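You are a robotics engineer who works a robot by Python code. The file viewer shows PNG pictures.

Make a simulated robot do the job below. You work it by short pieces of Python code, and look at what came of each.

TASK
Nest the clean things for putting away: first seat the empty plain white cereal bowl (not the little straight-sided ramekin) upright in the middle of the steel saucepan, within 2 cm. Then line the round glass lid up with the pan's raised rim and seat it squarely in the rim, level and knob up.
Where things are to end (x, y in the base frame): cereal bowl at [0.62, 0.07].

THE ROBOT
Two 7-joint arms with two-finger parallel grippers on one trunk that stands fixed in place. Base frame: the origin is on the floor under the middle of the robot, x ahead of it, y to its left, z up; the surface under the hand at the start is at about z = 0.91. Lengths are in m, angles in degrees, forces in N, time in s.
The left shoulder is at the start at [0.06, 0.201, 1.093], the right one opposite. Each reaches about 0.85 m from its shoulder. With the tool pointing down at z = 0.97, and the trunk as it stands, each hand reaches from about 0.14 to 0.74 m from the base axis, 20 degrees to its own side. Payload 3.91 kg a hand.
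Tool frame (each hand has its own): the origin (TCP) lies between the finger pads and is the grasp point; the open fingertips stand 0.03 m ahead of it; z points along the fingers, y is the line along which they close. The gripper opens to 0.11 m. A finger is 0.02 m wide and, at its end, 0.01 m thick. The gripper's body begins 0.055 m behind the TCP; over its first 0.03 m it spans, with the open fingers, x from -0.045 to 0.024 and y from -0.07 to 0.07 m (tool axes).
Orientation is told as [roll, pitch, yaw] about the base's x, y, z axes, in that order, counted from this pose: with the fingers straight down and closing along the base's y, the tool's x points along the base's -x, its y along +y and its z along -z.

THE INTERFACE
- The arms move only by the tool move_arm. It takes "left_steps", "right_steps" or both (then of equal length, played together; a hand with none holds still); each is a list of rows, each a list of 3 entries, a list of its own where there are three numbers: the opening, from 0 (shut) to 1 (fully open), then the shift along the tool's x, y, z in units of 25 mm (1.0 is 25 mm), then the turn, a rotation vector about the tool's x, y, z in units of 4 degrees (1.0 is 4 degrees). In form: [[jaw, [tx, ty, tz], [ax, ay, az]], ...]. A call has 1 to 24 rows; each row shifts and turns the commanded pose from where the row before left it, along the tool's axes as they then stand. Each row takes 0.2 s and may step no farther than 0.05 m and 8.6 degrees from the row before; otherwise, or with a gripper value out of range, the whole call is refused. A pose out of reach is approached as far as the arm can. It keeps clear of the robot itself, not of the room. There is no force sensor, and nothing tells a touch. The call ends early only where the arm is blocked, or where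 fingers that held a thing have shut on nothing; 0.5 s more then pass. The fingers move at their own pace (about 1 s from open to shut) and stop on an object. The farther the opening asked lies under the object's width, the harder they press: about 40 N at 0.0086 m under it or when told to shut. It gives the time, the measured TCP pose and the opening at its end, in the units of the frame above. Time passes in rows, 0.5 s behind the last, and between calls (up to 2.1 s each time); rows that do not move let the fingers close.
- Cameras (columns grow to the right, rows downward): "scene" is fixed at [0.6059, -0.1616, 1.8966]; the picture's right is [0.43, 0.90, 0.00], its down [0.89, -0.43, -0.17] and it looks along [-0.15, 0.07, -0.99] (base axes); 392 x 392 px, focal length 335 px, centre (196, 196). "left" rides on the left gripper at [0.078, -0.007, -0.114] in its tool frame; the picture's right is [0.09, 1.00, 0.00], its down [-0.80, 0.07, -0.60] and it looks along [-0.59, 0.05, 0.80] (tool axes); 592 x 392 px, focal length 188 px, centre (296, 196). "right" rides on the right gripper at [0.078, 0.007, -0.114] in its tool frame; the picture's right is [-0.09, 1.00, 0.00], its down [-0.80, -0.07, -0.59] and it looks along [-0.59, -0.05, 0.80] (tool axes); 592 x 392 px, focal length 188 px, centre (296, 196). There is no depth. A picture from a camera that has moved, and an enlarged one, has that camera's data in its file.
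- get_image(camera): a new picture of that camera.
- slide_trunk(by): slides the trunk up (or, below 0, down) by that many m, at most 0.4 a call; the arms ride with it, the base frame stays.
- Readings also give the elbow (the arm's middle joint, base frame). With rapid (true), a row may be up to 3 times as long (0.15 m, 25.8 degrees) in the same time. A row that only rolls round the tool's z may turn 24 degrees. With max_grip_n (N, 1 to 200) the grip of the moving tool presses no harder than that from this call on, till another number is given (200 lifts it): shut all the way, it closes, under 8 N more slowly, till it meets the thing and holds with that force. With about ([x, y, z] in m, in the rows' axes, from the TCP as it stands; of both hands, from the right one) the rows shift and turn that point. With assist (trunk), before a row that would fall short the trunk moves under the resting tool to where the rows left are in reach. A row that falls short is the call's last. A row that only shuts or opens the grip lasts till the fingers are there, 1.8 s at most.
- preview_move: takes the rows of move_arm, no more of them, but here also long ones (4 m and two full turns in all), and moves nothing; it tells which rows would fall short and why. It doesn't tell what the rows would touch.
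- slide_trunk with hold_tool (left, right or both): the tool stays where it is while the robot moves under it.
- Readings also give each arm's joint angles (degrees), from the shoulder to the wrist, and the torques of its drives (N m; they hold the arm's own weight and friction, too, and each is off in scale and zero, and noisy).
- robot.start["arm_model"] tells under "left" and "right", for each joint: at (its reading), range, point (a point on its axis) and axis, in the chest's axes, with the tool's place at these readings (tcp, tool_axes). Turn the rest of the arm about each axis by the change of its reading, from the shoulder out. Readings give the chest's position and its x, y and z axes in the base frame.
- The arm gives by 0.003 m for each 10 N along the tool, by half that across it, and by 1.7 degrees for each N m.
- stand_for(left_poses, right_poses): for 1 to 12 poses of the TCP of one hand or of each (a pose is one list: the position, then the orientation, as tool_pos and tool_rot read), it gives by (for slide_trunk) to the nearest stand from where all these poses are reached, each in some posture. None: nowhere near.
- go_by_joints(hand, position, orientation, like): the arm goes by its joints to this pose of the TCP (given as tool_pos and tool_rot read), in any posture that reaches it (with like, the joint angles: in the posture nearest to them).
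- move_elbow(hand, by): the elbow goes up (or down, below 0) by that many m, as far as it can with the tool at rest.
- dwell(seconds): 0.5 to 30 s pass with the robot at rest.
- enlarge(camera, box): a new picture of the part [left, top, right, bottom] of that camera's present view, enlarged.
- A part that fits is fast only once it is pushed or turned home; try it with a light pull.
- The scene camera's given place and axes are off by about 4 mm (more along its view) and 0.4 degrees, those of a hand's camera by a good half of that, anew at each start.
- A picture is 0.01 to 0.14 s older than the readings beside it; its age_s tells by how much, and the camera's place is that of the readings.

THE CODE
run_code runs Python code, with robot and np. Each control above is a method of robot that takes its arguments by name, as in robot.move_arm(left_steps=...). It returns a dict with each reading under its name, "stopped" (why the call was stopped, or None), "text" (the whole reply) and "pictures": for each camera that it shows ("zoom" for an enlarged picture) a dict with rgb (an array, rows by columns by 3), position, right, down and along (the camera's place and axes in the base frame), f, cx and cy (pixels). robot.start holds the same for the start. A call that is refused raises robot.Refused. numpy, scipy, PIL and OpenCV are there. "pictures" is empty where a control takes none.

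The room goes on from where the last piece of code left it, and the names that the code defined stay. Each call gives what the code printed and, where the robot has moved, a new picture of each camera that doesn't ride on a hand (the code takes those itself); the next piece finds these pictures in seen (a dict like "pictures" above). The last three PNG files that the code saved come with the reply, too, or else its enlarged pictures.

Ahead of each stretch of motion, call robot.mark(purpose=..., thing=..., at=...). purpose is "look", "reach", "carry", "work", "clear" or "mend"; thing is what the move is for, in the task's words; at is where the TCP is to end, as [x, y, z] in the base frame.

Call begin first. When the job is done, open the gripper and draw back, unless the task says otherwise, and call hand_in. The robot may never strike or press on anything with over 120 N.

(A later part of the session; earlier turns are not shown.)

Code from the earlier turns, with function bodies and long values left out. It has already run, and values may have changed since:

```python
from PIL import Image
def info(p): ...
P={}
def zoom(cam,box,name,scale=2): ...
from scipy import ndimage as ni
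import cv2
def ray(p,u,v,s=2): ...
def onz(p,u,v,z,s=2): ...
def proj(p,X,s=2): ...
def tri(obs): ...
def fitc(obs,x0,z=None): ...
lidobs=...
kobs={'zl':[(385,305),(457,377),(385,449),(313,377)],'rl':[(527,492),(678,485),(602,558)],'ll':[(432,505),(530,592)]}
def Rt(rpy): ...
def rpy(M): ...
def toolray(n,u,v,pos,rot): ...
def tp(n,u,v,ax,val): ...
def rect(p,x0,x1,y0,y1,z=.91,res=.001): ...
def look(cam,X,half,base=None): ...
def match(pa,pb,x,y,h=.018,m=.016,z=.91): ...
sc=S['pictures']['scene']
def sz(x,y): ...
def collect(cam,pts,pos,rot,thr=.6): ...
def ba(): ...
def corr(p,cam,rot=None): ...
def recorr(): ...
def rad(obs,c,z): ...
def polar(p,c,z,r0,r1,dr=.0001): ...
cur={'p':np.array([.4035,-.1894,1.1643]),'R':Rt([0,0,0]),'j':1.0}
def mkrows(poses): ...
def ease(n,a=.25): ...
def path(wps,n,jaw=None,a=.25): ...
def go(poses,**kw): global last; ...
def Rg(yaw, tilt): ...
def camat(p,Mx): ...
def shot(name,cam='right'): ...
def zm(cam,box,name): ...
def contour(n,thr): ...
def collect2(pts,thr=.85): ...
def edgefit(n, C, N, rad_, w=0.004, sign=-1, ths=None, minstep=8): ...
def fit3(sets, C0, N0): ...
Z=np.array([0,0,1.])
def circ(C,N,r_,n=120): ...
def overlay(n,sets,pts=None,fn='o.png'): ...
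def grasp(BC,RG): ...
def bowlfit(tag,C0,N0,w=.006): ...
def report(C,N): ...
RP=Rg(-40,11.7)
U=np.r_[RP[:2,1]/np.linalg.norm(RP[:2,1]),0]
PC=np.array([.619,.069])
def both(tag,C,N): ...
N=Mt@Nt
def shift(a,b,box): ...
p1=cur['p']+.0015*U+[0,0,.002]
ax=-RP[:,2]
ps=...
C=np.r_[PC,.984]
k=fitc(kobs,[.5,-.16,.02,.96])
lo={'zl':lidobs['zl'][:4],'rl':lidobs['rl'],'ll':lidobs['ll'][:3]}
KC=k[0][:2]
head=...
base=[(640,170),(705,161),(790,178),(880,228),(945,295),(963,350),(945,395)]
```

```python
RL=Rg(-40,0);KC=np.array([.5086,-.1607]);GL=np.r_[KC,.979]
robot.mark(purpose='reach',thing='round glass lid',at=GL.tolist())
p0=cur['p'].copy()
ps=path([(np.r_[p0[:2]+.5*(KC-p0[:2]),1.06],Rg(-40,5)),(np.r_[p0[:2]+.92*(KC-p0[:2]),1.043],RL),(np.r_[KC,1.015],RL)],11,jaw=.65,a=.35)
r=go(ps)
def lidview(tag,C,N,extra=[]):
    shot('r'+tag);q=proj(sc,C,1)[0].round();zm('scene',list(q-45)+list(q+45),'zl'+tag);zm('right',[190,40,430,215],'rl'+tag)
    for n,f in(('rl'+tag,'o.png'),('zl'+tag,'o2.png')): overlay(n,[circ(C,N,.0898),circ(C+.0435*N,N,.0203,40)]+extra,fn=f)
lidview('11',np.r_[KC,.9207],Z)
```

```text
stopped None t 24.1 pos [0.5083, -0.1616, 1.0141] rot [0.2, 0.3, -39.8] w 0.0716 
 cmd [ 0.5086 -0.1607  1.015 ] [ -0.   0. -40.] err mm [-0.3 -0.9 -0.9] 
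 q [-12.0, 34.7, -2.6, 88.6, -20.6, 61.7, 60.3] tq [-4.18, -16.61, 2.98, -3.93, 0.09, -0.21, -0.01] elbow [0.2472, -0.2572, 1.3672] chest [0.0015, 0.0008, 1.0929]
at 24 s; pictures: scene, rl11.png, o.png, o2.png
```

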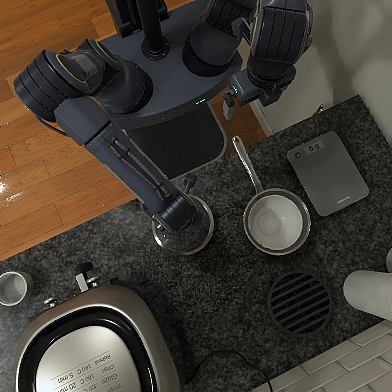

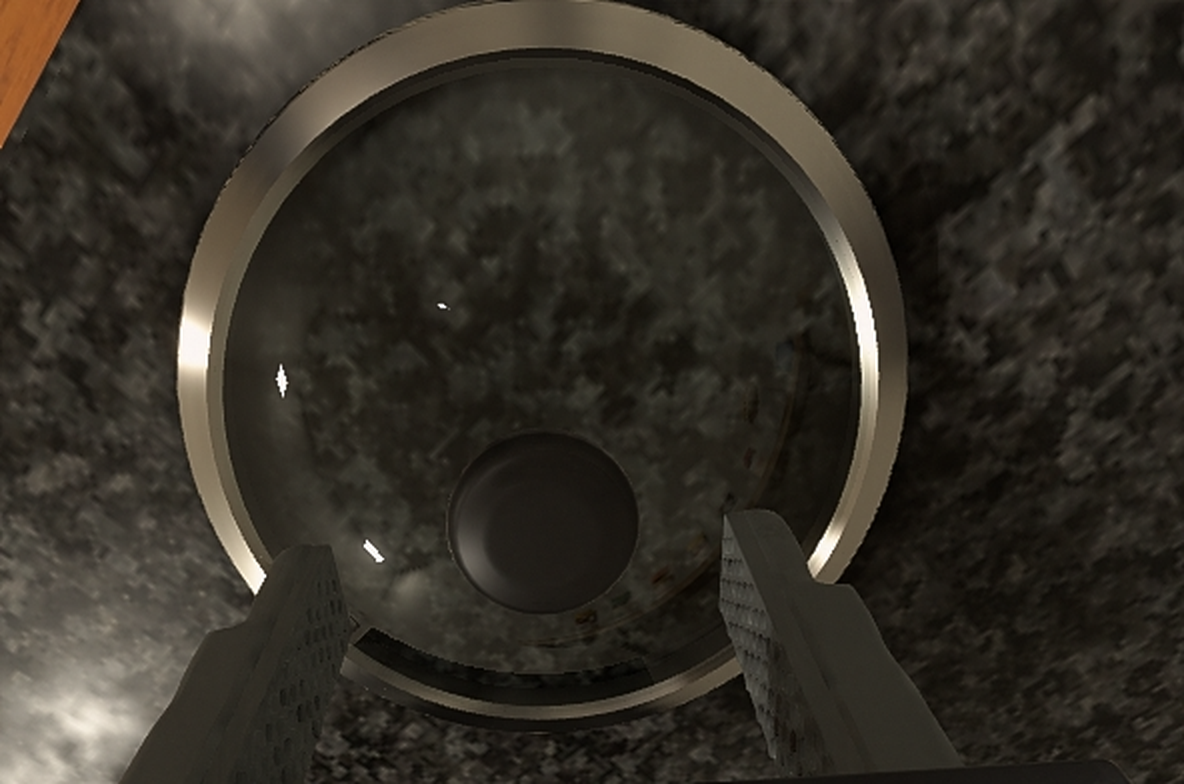

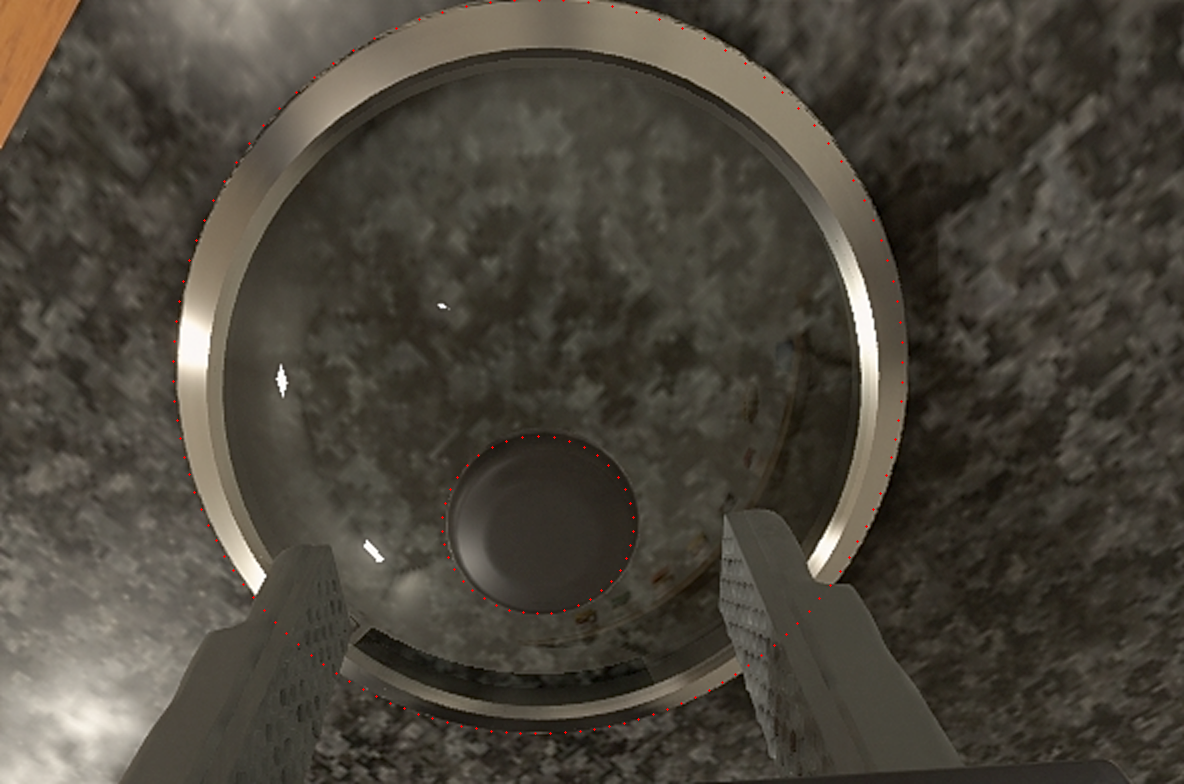

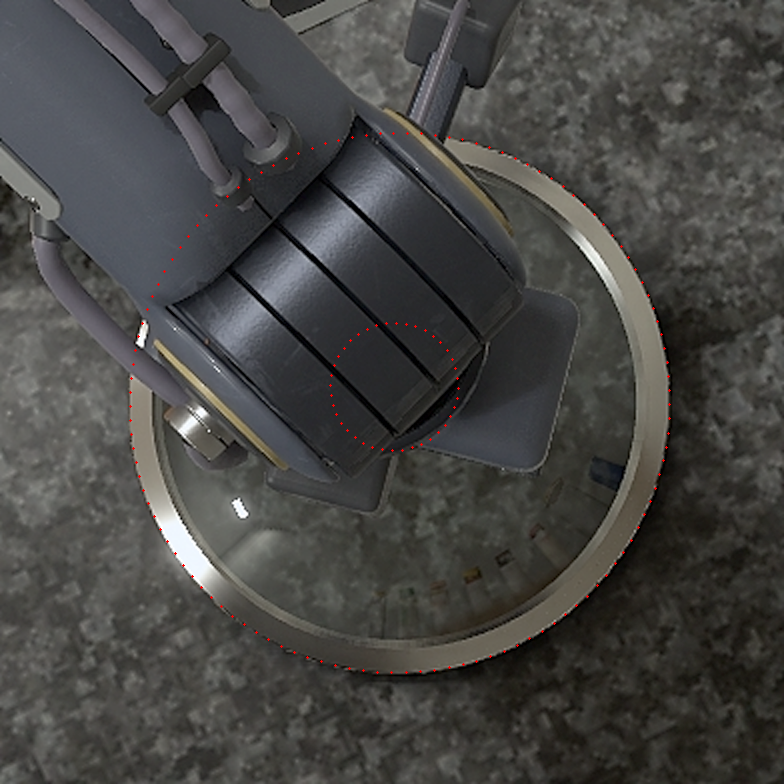

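```python
zm('scene',[237,182,317,262],'zp11')
e=edgefit('zp11',np.array([.618,.0672,1.003]),Z,.0893,w=.002,minstep=12);print('pan',fitc({'zp11':[tuple(q) for q in e]},[.62,.07,.09,1],1.003))
e=edgefit('zp11',np.array([.618,.0672,.984]),Z,.0745,w=.003,minstep=12);print('bowl',fitc({'zp11':[tuple(q) for q in e]},[.62,.07,.075,1],.984))
GL=np.r_[KC+[.0006,.0011],.9795]
robot.mark(purpose='reach',thing='round glass lid',at=GL.tolist())
r=go(path([(GL,RL)],4,a=.35))
lidview('12',np.r_[KC,.9207],Z);s1=shift('zl11','zl12',(300,630,500,700));s2=shift('zl11','zl12',(625,330,690,500));print(s1,s2)
if min(s1[0],s2[0])>.85 and max(abs(v) for v in s1[1:]+s2[1:])<3:
    r=go([(cur['p'],RL,0.0)],max_grip_n=40)
    lidview('13',np.r_[KC,.9207],Z)
Image.fromarray(P['zp11']['rgb']).resize((784,784),Image.LANCZOS).save('zp11b.png')
```

```text
pan (array([0.6183, 0.0671, 0.0887]), np.float64(0.0009))
bowl (array([0.6188, 0.067 , 0.074 ]), np.float64(0.0014))
stopped None t 25.3 pos [0.5092, -0.16, 0.9801] rot [0.2, 0.3, -39.8] w 0.0716 
 cmd [ 0.5092 -0.1596  0.9795] [  0.   0. -40.] err mm [-0.  -0.4  0.6] 
 q [-11.2, 38.0, -3.4, 90.5, -21.2, 56.4, 60.9] tq [-4.03, -16.92, 2.89, -3.55, 0.09, -0.18, -0.07] elbow [0.2638, -0.2552, 1.3597] chest [0.0015, 0.0008, 1.0929]
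(1.0, np.float64(0.0), np.float64(0.0)) (0.98, np.float64(0.0), np.float64(-0.5))
stopped None t 26.7 pos [0.5094, -0.1597, 0.9801] rot [0.1, 0.0, -39.8] w 0.0402 
 cmd [ 0.5092 -0.1596  0.9795] [  0.   0. -40.] err mm [ 0.2 -0.1  0.6] 
 q [-11.3, 38.0, -3.5, 90.5, -21.3, 56.4, 61.0] tq [-4.75, -16.95, 2.66, -4.13, -0.04, 0.05, -0.03] elbow [0.2628, -0.2547, 1.3618] chest [0.0015, 0.0008, 1.0929]
at 27 s; pictures: scene, o.png, o2.png, zp11b.png
```

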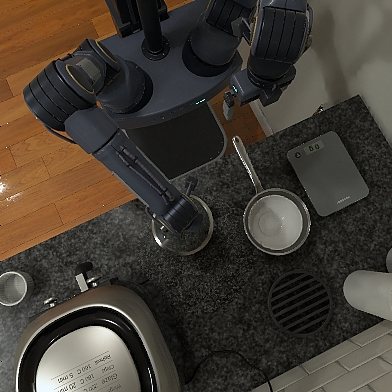

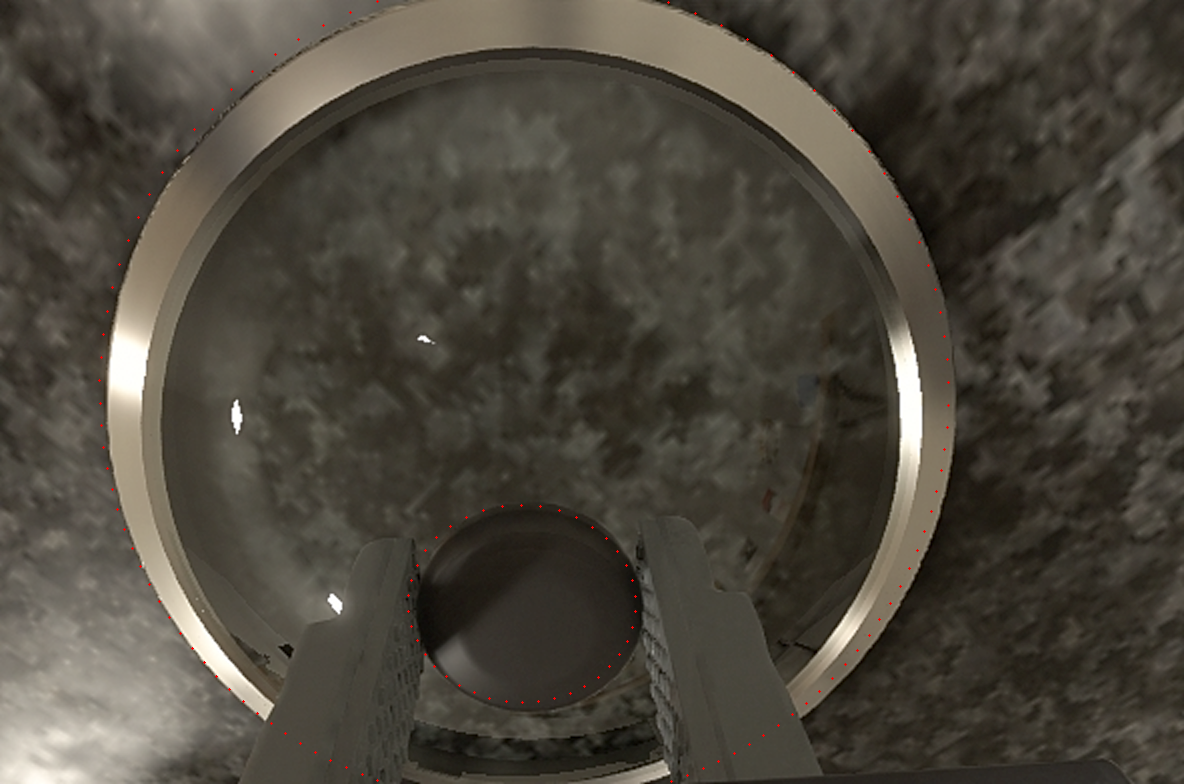

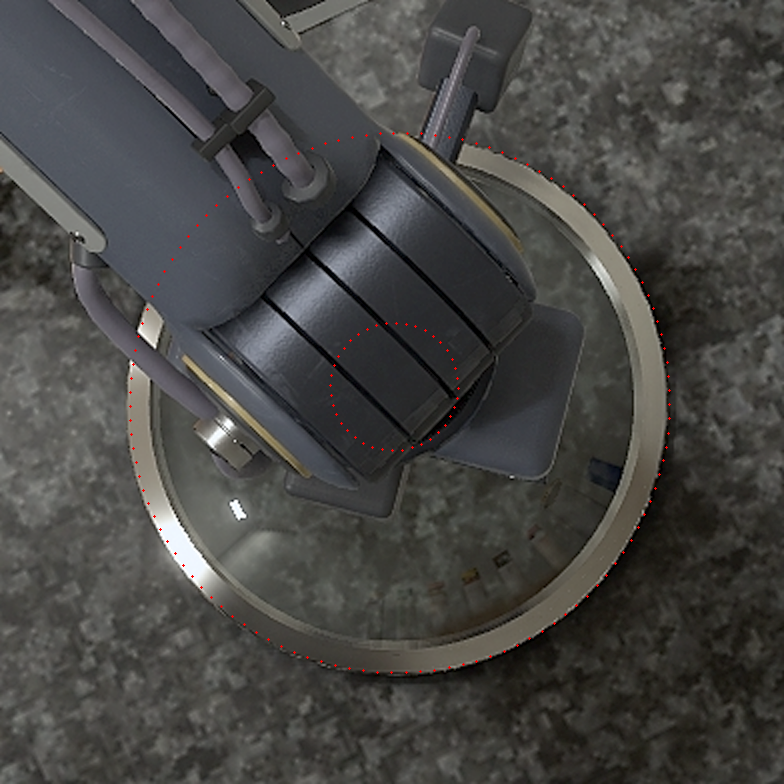

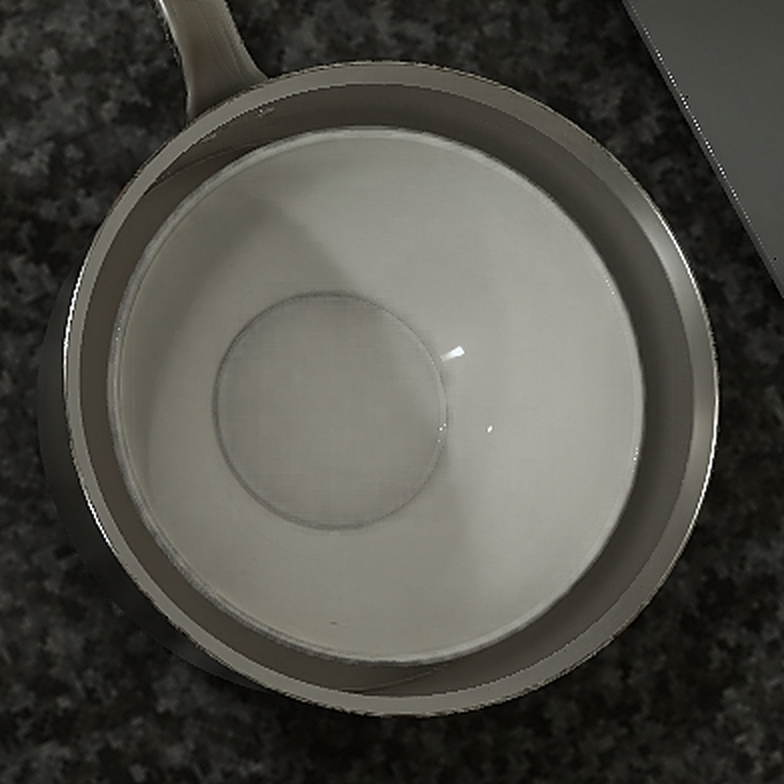

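```python
PC=np.array([.6182,.0671]);T=np.r_[PC+[.0003,.001],GL[2]+.106]
p0=cur['p'].copy();dv=T-p0;dv[2]=0
ps=path([(p0+[0,0,.025],RL),(p0+.08*dv+[0,0,.085],RL),(p0+.3*dv+[0,0,.124],RL),(p0+.8*dv+[0,0,.124],RL),(T,RL)],17,a=.35)
robot.mark(purpose='carry',thing='round glass lid',at=[T[0],T[1],1.064])
r=go(ps)
lidview('14',np.r_[PC,.9207+.106],Z,[circ(np.r_[PC,1.003],Z,.0891,60)])
```

```text
stopped None t 31.2 pos [0.62, 0.0681, 1.0847] rot [-0.2, 0.0, -39.9] w 0.0402 
 cmd [0.6185 0.0681 1.0855] [  0.   0. -40.] err mm [ 1.5 -0.  -0.8] 
 q [-29.8, 79.4, 2.9, 5.0, -20.9, 105.3, 66.6] tq [-5.77, -28.25, 1.15, -4.87, 0.18, -0.2, -0.02] elbow [0.3471, -0.0686, 1.2072] chest [0.0024, 0.0006, 1.0943]
at 31 s; pictures: scene, rl14.png, o.png, o2.png
```

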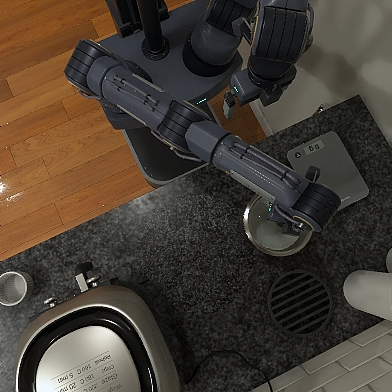

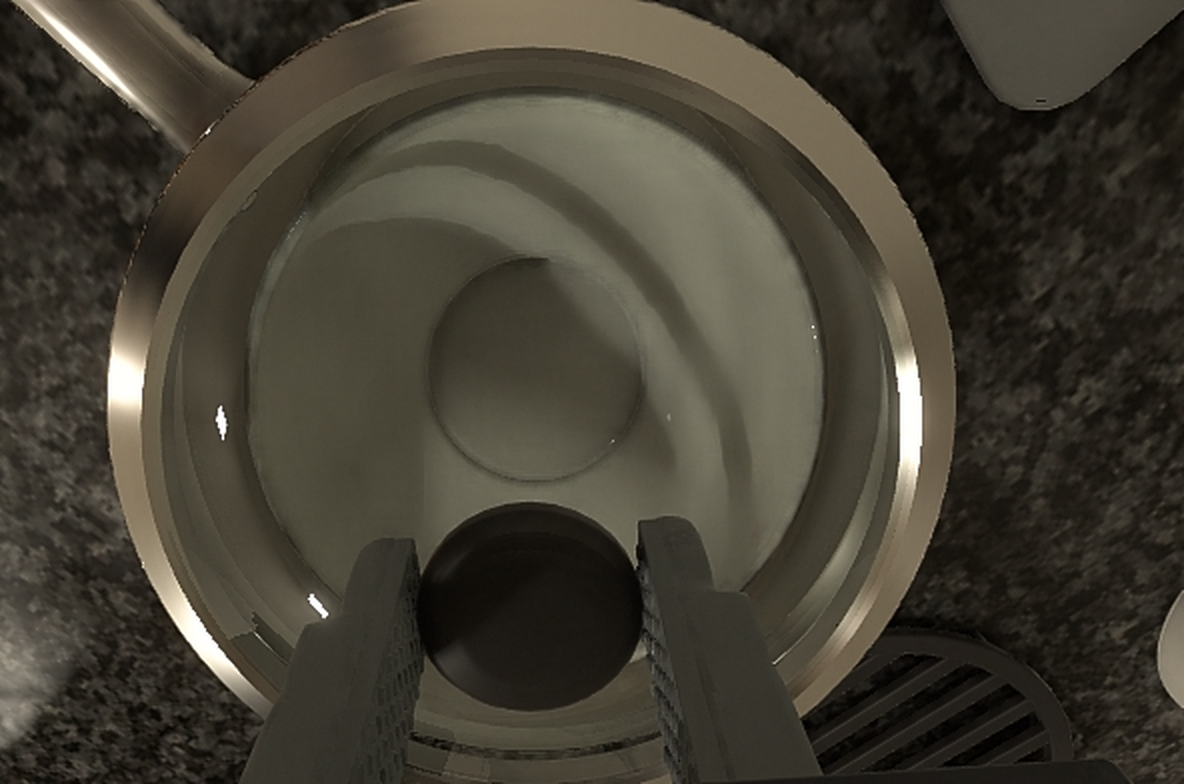

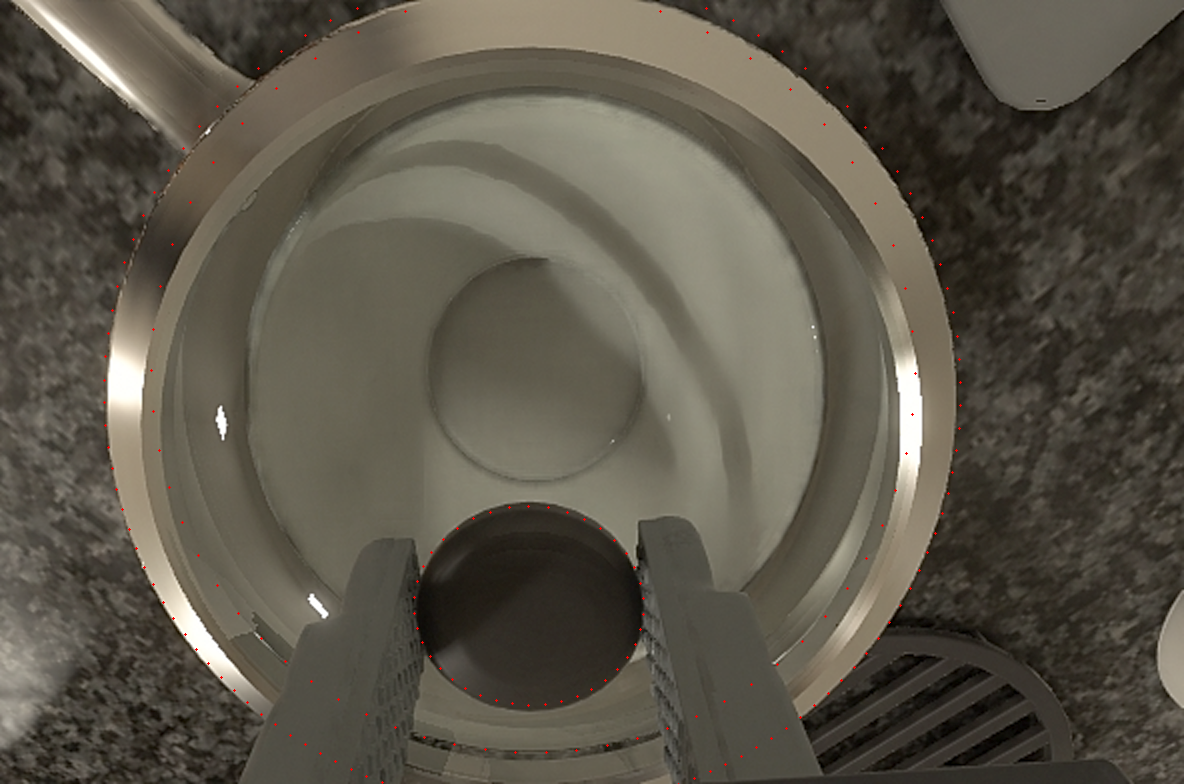

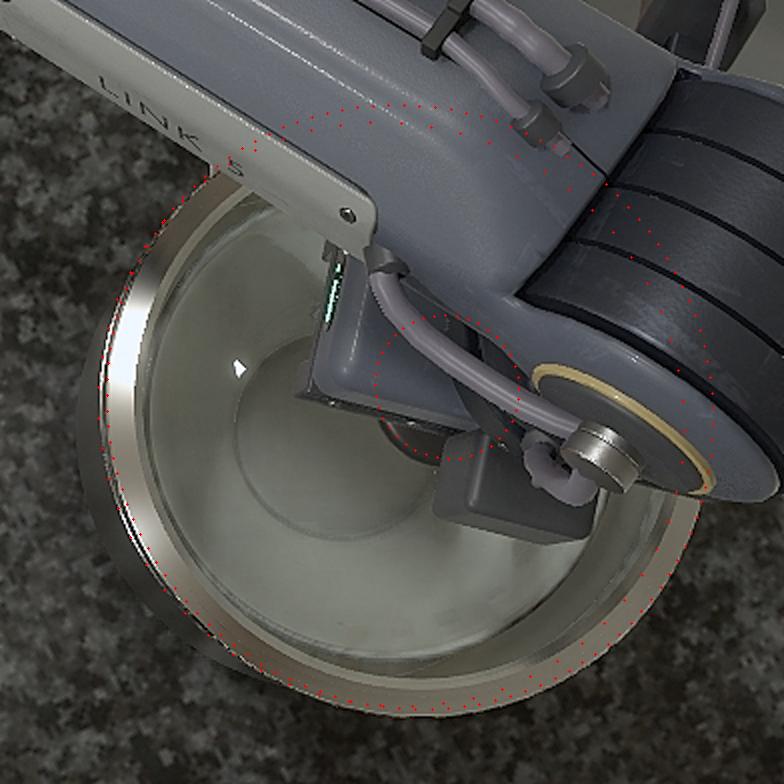

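```python
L0=np.r_[PC,.9207+.1055]
e=edgefit('zl14',L0,Z,.0898,w=.002,minstep=12,ths=np.arange(-130,40,3));print('lid scene',fitc({'zl14':[tuple(q) for q in e]},[.62,.07,.09,1],L0[2]))
e1=edgefit('rl14',L0,Z,.0898,w=.003,minstep=14);fit3([('rl14',e1,.0898,0),('rl14',[(530,503),(530,710),(420,610),(641,600)]*3,.0203,.0435)],L0,Z)
print('lid hand',fitc({'rl14':[tuple(q) for q in e1]},[.62,.07,.09,1],L0[2]))
print('bowl hand',fitc({'rl14':[(246,385),(540,87),(826,360),(775,560),(290,555)]},[.62,.07,.075,1],.984),fitc({'rl14':[(429,370),(538,482),(645,368),(535,255)]},[.62,.07,.035,1],.926))
print('ledge hand',fitc({'rl14':[(181,390),(887,370),(540,733)]},[.62,.07,.084,1],.9967))
print(shift('rl13','rl14',(90,300,180,520)),shift('rl13','rl14',(430,20,650,75)))
T=cur['p']+[-.0005,0,-.0225]
print(robot.preview_move(right_steps=mkrows([(T,RL,0),(T+[-.006,-.003,.015],RL,.7),(T+[-.025,-.015,.04],RL,.7),(T+[-.09,-.1,.075],RL,.7),(np.array([.46,-.17,1.15]),RL,.7)]))['text'])
```

```text
lid scene (array([0.6194, 0.0662, 0.09  ]), np.float64(0.0015))
C [0.6194 0.0661 1.0261] tilt xy deg [0.4 0.4] med res 0.06 61
lid hand (array([0.6191, 0.0658, 0.0898]), np.float64(0.0005))
bowl hand (array([0.6194, 0.0667, 0.0751]), np.float64(0.0012)) (array([0.6187, 0.0681, 0.0342]), np.float64(0.0003))
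ledge hand (array([0.6192, 0.0664, 0.0852]), np.float64(0.0))
(0.95, np.float64(-1.0), np.float64(10.0)) (0.95, np.float64(0.5), np.float64(0.0))
every row is in reach
at 31 s; pictures: scene
```

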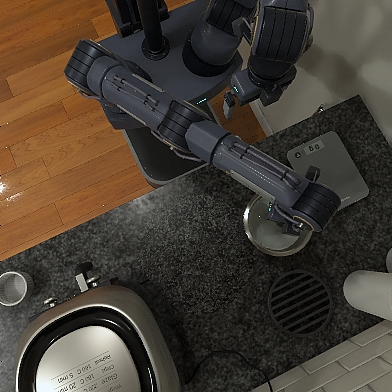

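```python
p0=cur['p'].copy();T=p0+[-.0006,.0009,-.0238]
robot.mark(purpose='carry',thing='round glass lid',at=T.tolist())
r=go([(p0+(T-p0)*[min(1,3*f),min(1,3*f),f],RL,0.) for f in(.12,.34,.56,.75,.9,1)])
lidview('15',np.r_[PC,1.0042],Z)
L0=np.r_[PC,1.0042]
e=edgefit('zl15',L0,Z,.0898,w=.002,minstep=12,ths=np.arange(-130,40,3));print('lid scene',fitc({'zl15':[tuple(q) for q in e]},[.62,.07,.09,1],L0[2]))
e1=edgefit('rl15',L0,Z,.0898,w=.003,minstep=14);fit3([('rl15',e1,.0898,0),('rl15',[(530,503),(530,710),(420,610),(641,600)]*3,.0203,.0435)],L0,Z)
zm('left',[230,150,330,230],'lp15')
```

```text
stopped None t 32.8 pos [0.6193, 0.0698, 1.0668] rot [0.0, -0.1, -39.8] w 0.0402 
 cmd [0.6179 0.069  1.0617] [  0.   0. -40.] err mm [1.4 0.8 5.1] 
 q [-29.1, 75.0, 3.1, 17.4, -20.5, 97.4, 69.0] tq [-4.6, -20.53, 0.92, -3.35, 0.13, 0.01, -0.03] elbow [0.345, -0.0811, 1.2307] chest [0.0019, 0.0007, 1.0944]
lid scene (array([0.6188, 0.068 , 0.0899]), np.float64(0.0005))
C [0.6195 0.0675 1.0063] tilt xy deg [0.2 0.1] med res 0.09 65
at 33 s; pictures: scene, o.png, o2.png, lp15.png
```

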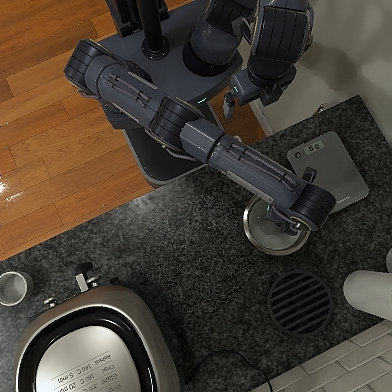

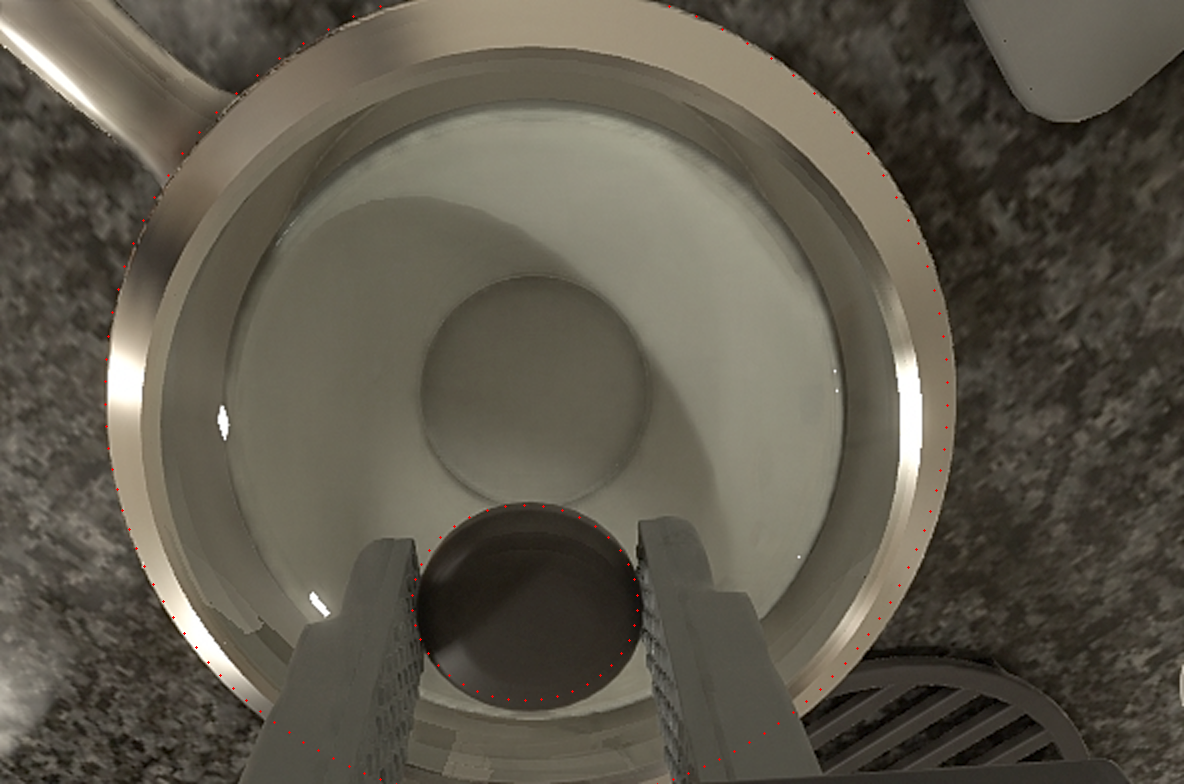

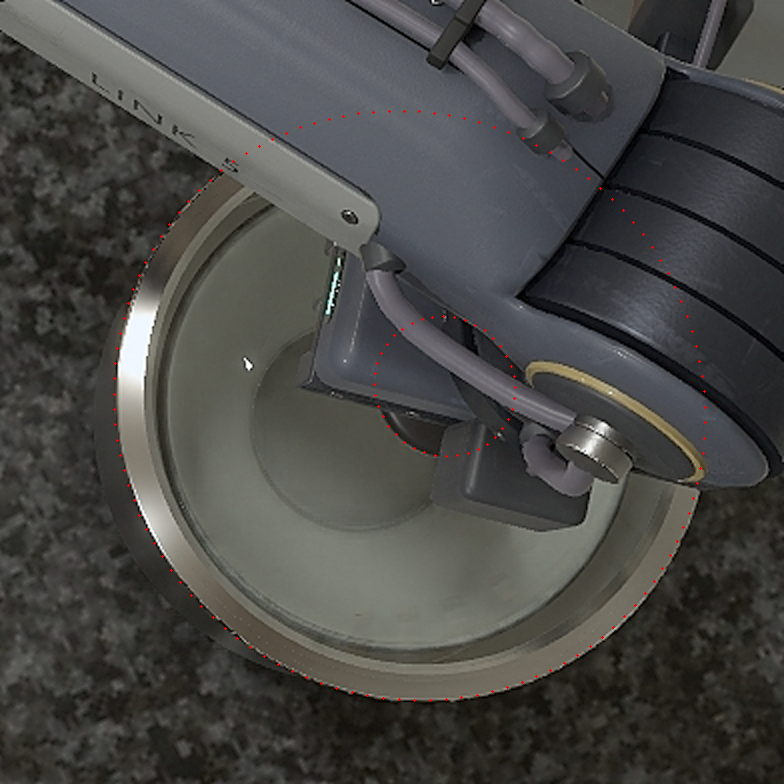

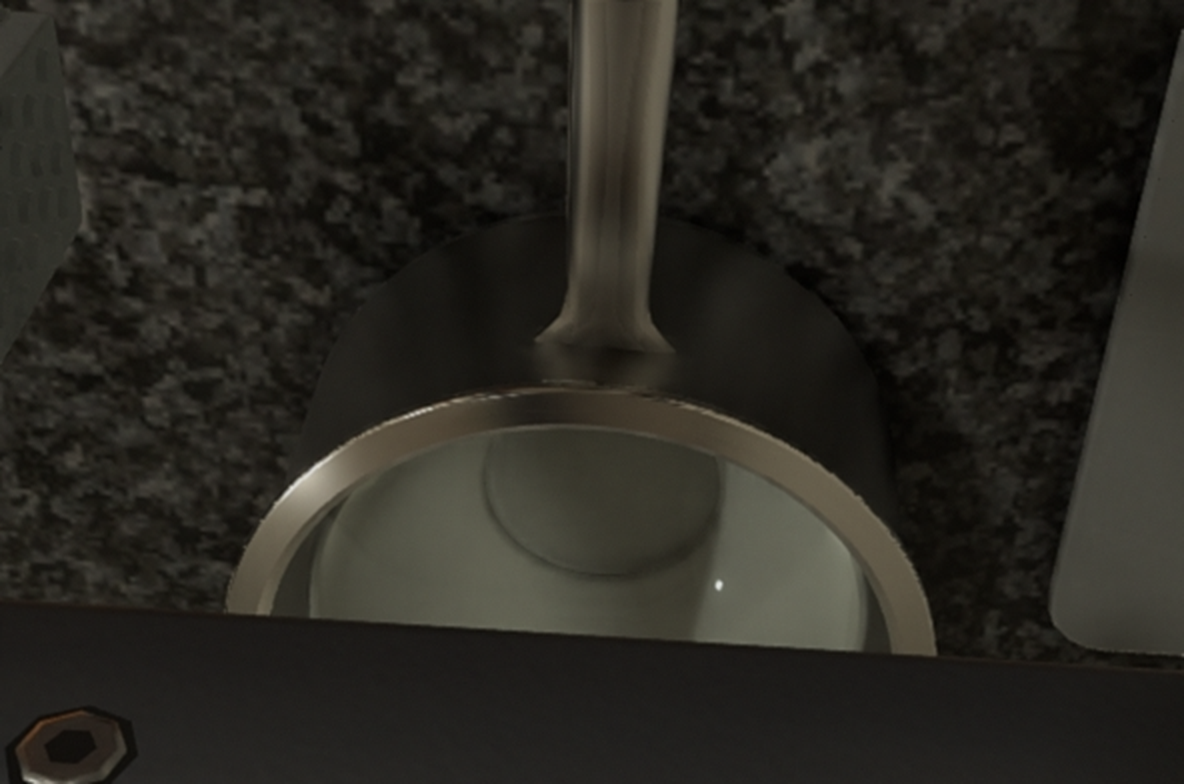

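```python
p0=cur['p'].copy();p1=p0+[0,0,.0035];E=np.array([.49,-.11,1.15])
rel=[(p1,RL,.75)]*3
cur['p']=p1;rest=path([(p1+[-.005,-.002,.018],RL),(p1+[-.02,-.012,.04],RL),(p1+[-.06,-.07,.066],RL),(E,RL)],10,jaw=.75,a=.4);cur['p']=p0
pv=robot.preview_move(right_steps=mkrows(rel+rest))['text'];print(pv)
if 'every row' in pv:
    robot.mark(purpose='clear',thing='round glass lid',at=E.tolist())
    r=go(rel+rest)
    shot('r16');zm('scene',[237,182,317,262],'zp16')
    q=proj(P['r16'],circ(np.r_[PC,1.0],Z,.1),1);lo=np.maximum(q.min(0),0);hi=np.minimum(q.max(0),[592,392]);print(lo,hi)
    zm('right',[*lo,*hi],'rp16')
```

```text
every row is in reach
stopped None t 36.4 pos [0.4895, -0.1076, 1.1488] rot [-0.1, 0.0, -39.8] w 0.0828 
 cmd [ 0.49 -0.11  1.15] [  0.   0. -40.] err mm [-0.5  2.4 -1.2] 
 q [-21.5, 28.7, 1.5, 76.9, -19.4, 82.9, 66.6] tq [-3.78, -14.21, 3.32, -4.42, 0.12, -0.09, -0.04] elbow [0.2087, -0.2488, 1.3933] chest [0.0011, -0.0, 1.093]
[385.55229265   0.        ] [574.6830849  170.33402122]
at 36 s; pictures: scene, r16.png, zp16.png, rp16.png
```

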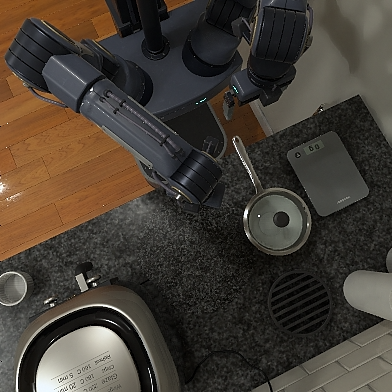

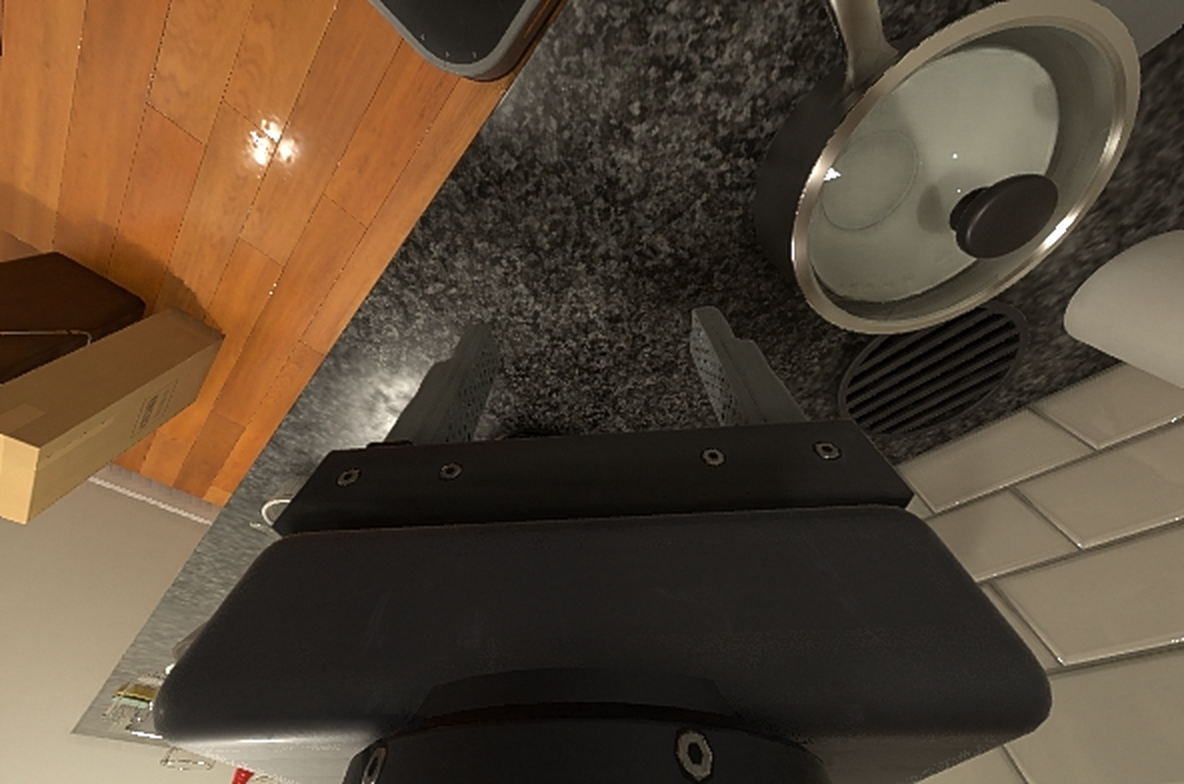

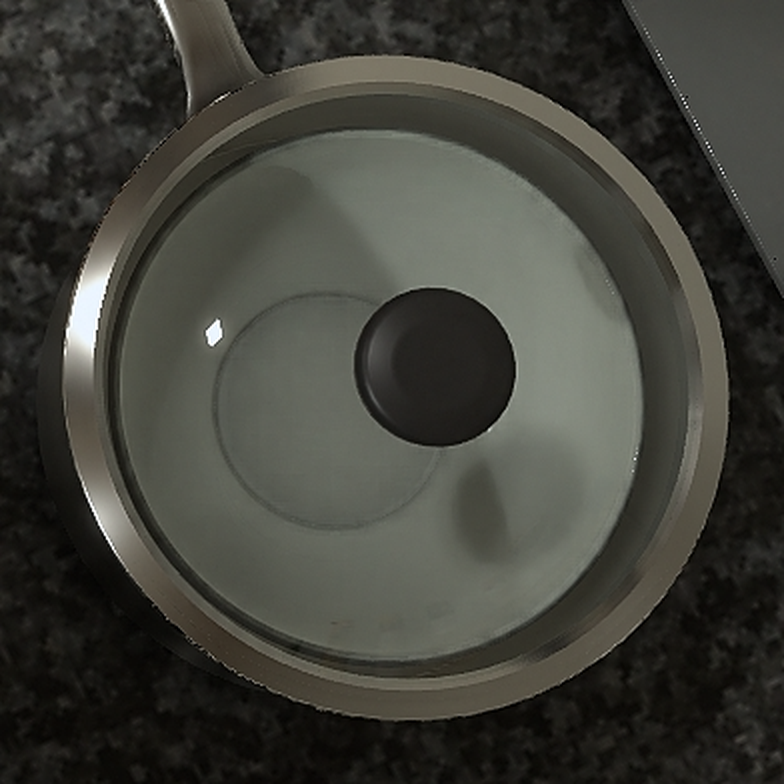

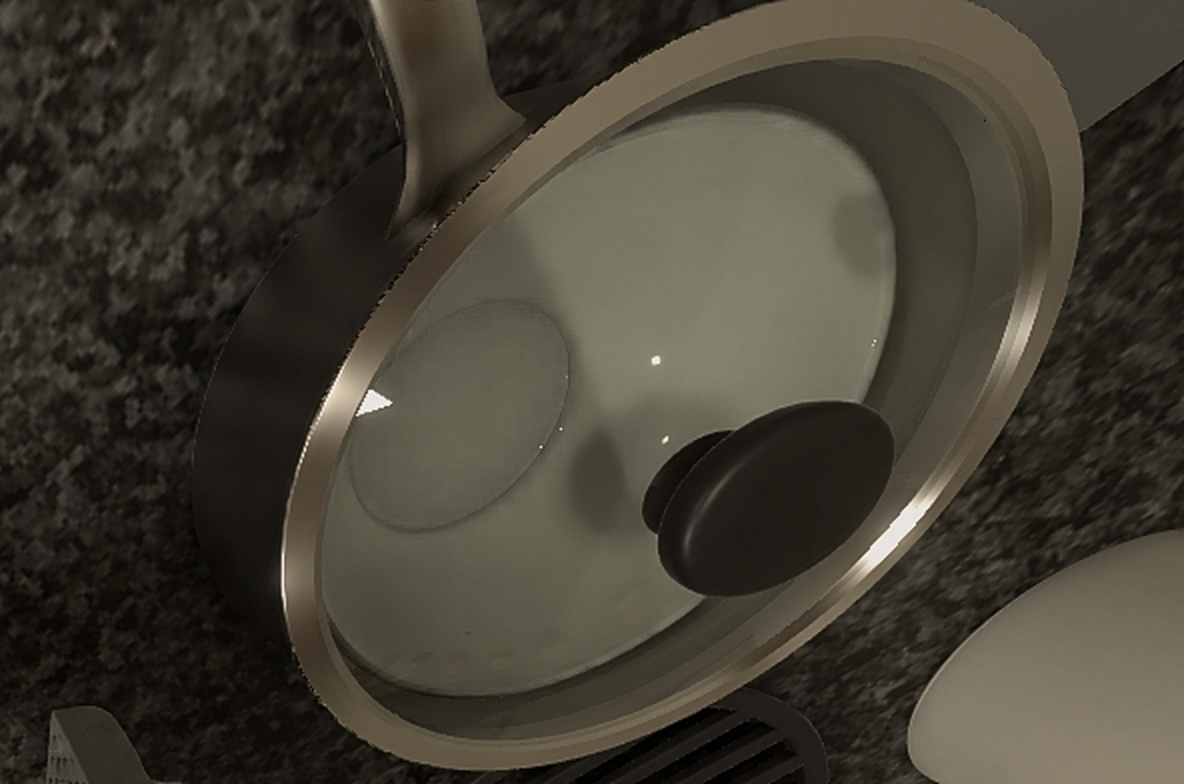

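```python
L0=np.r_[PC,1.0055]
e=edgefit('zp16',L0,Z,.0898,w=.002,minstep=12);e1=edgefit('rp16',L0,Z,.0898,w=.004,minstep=12)
fit3([('zp16',e,.0898,0),('rp16',e1,.0898,0),('zp16',[(435,288),(516,367),(435,446),(354,367)]*6,.0203,.0435)],L0,Z)
print('bowl floor',fitc({'zp16':[(213,410),(330,292),(330,529)]},[.62,.07,.035,1],.926))
Image.fromarray(np.hstack([sc['rgb'],seen['scene']['rgb']])).resize((1568,784),Image.LANCZOS).save('cmp.png')
```

```text
C [0.6187 0.0671 1.008 ] tilt xy deg [0.1 0.1] med res 0.18 185
bowl floor (array([0.6191, 0.0675, 0.0349]), np.float64(0.0))
at 36 s; pictures: cmp.png
```

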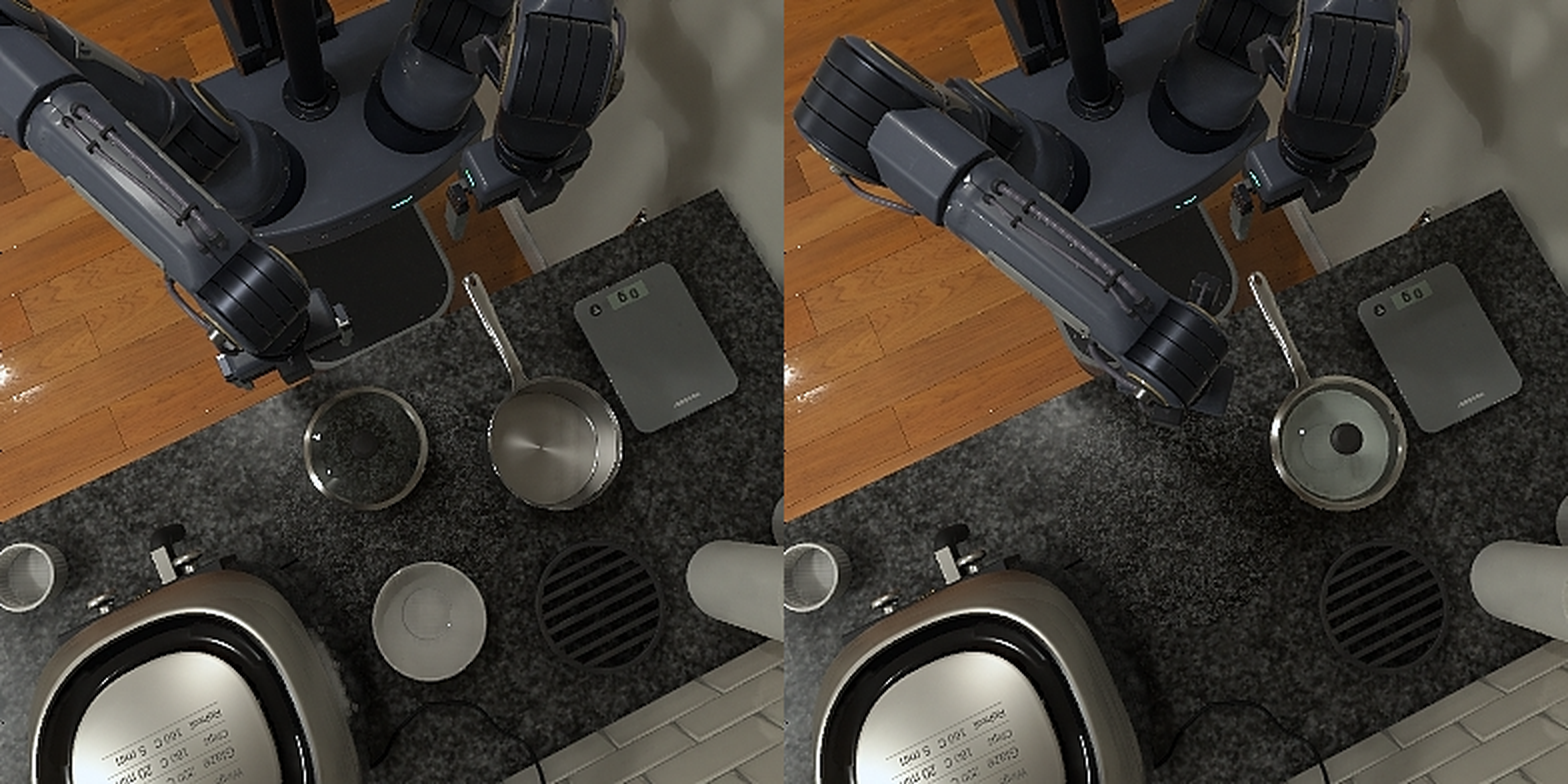

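Request:
hand_in()

```text
Handed in.
```

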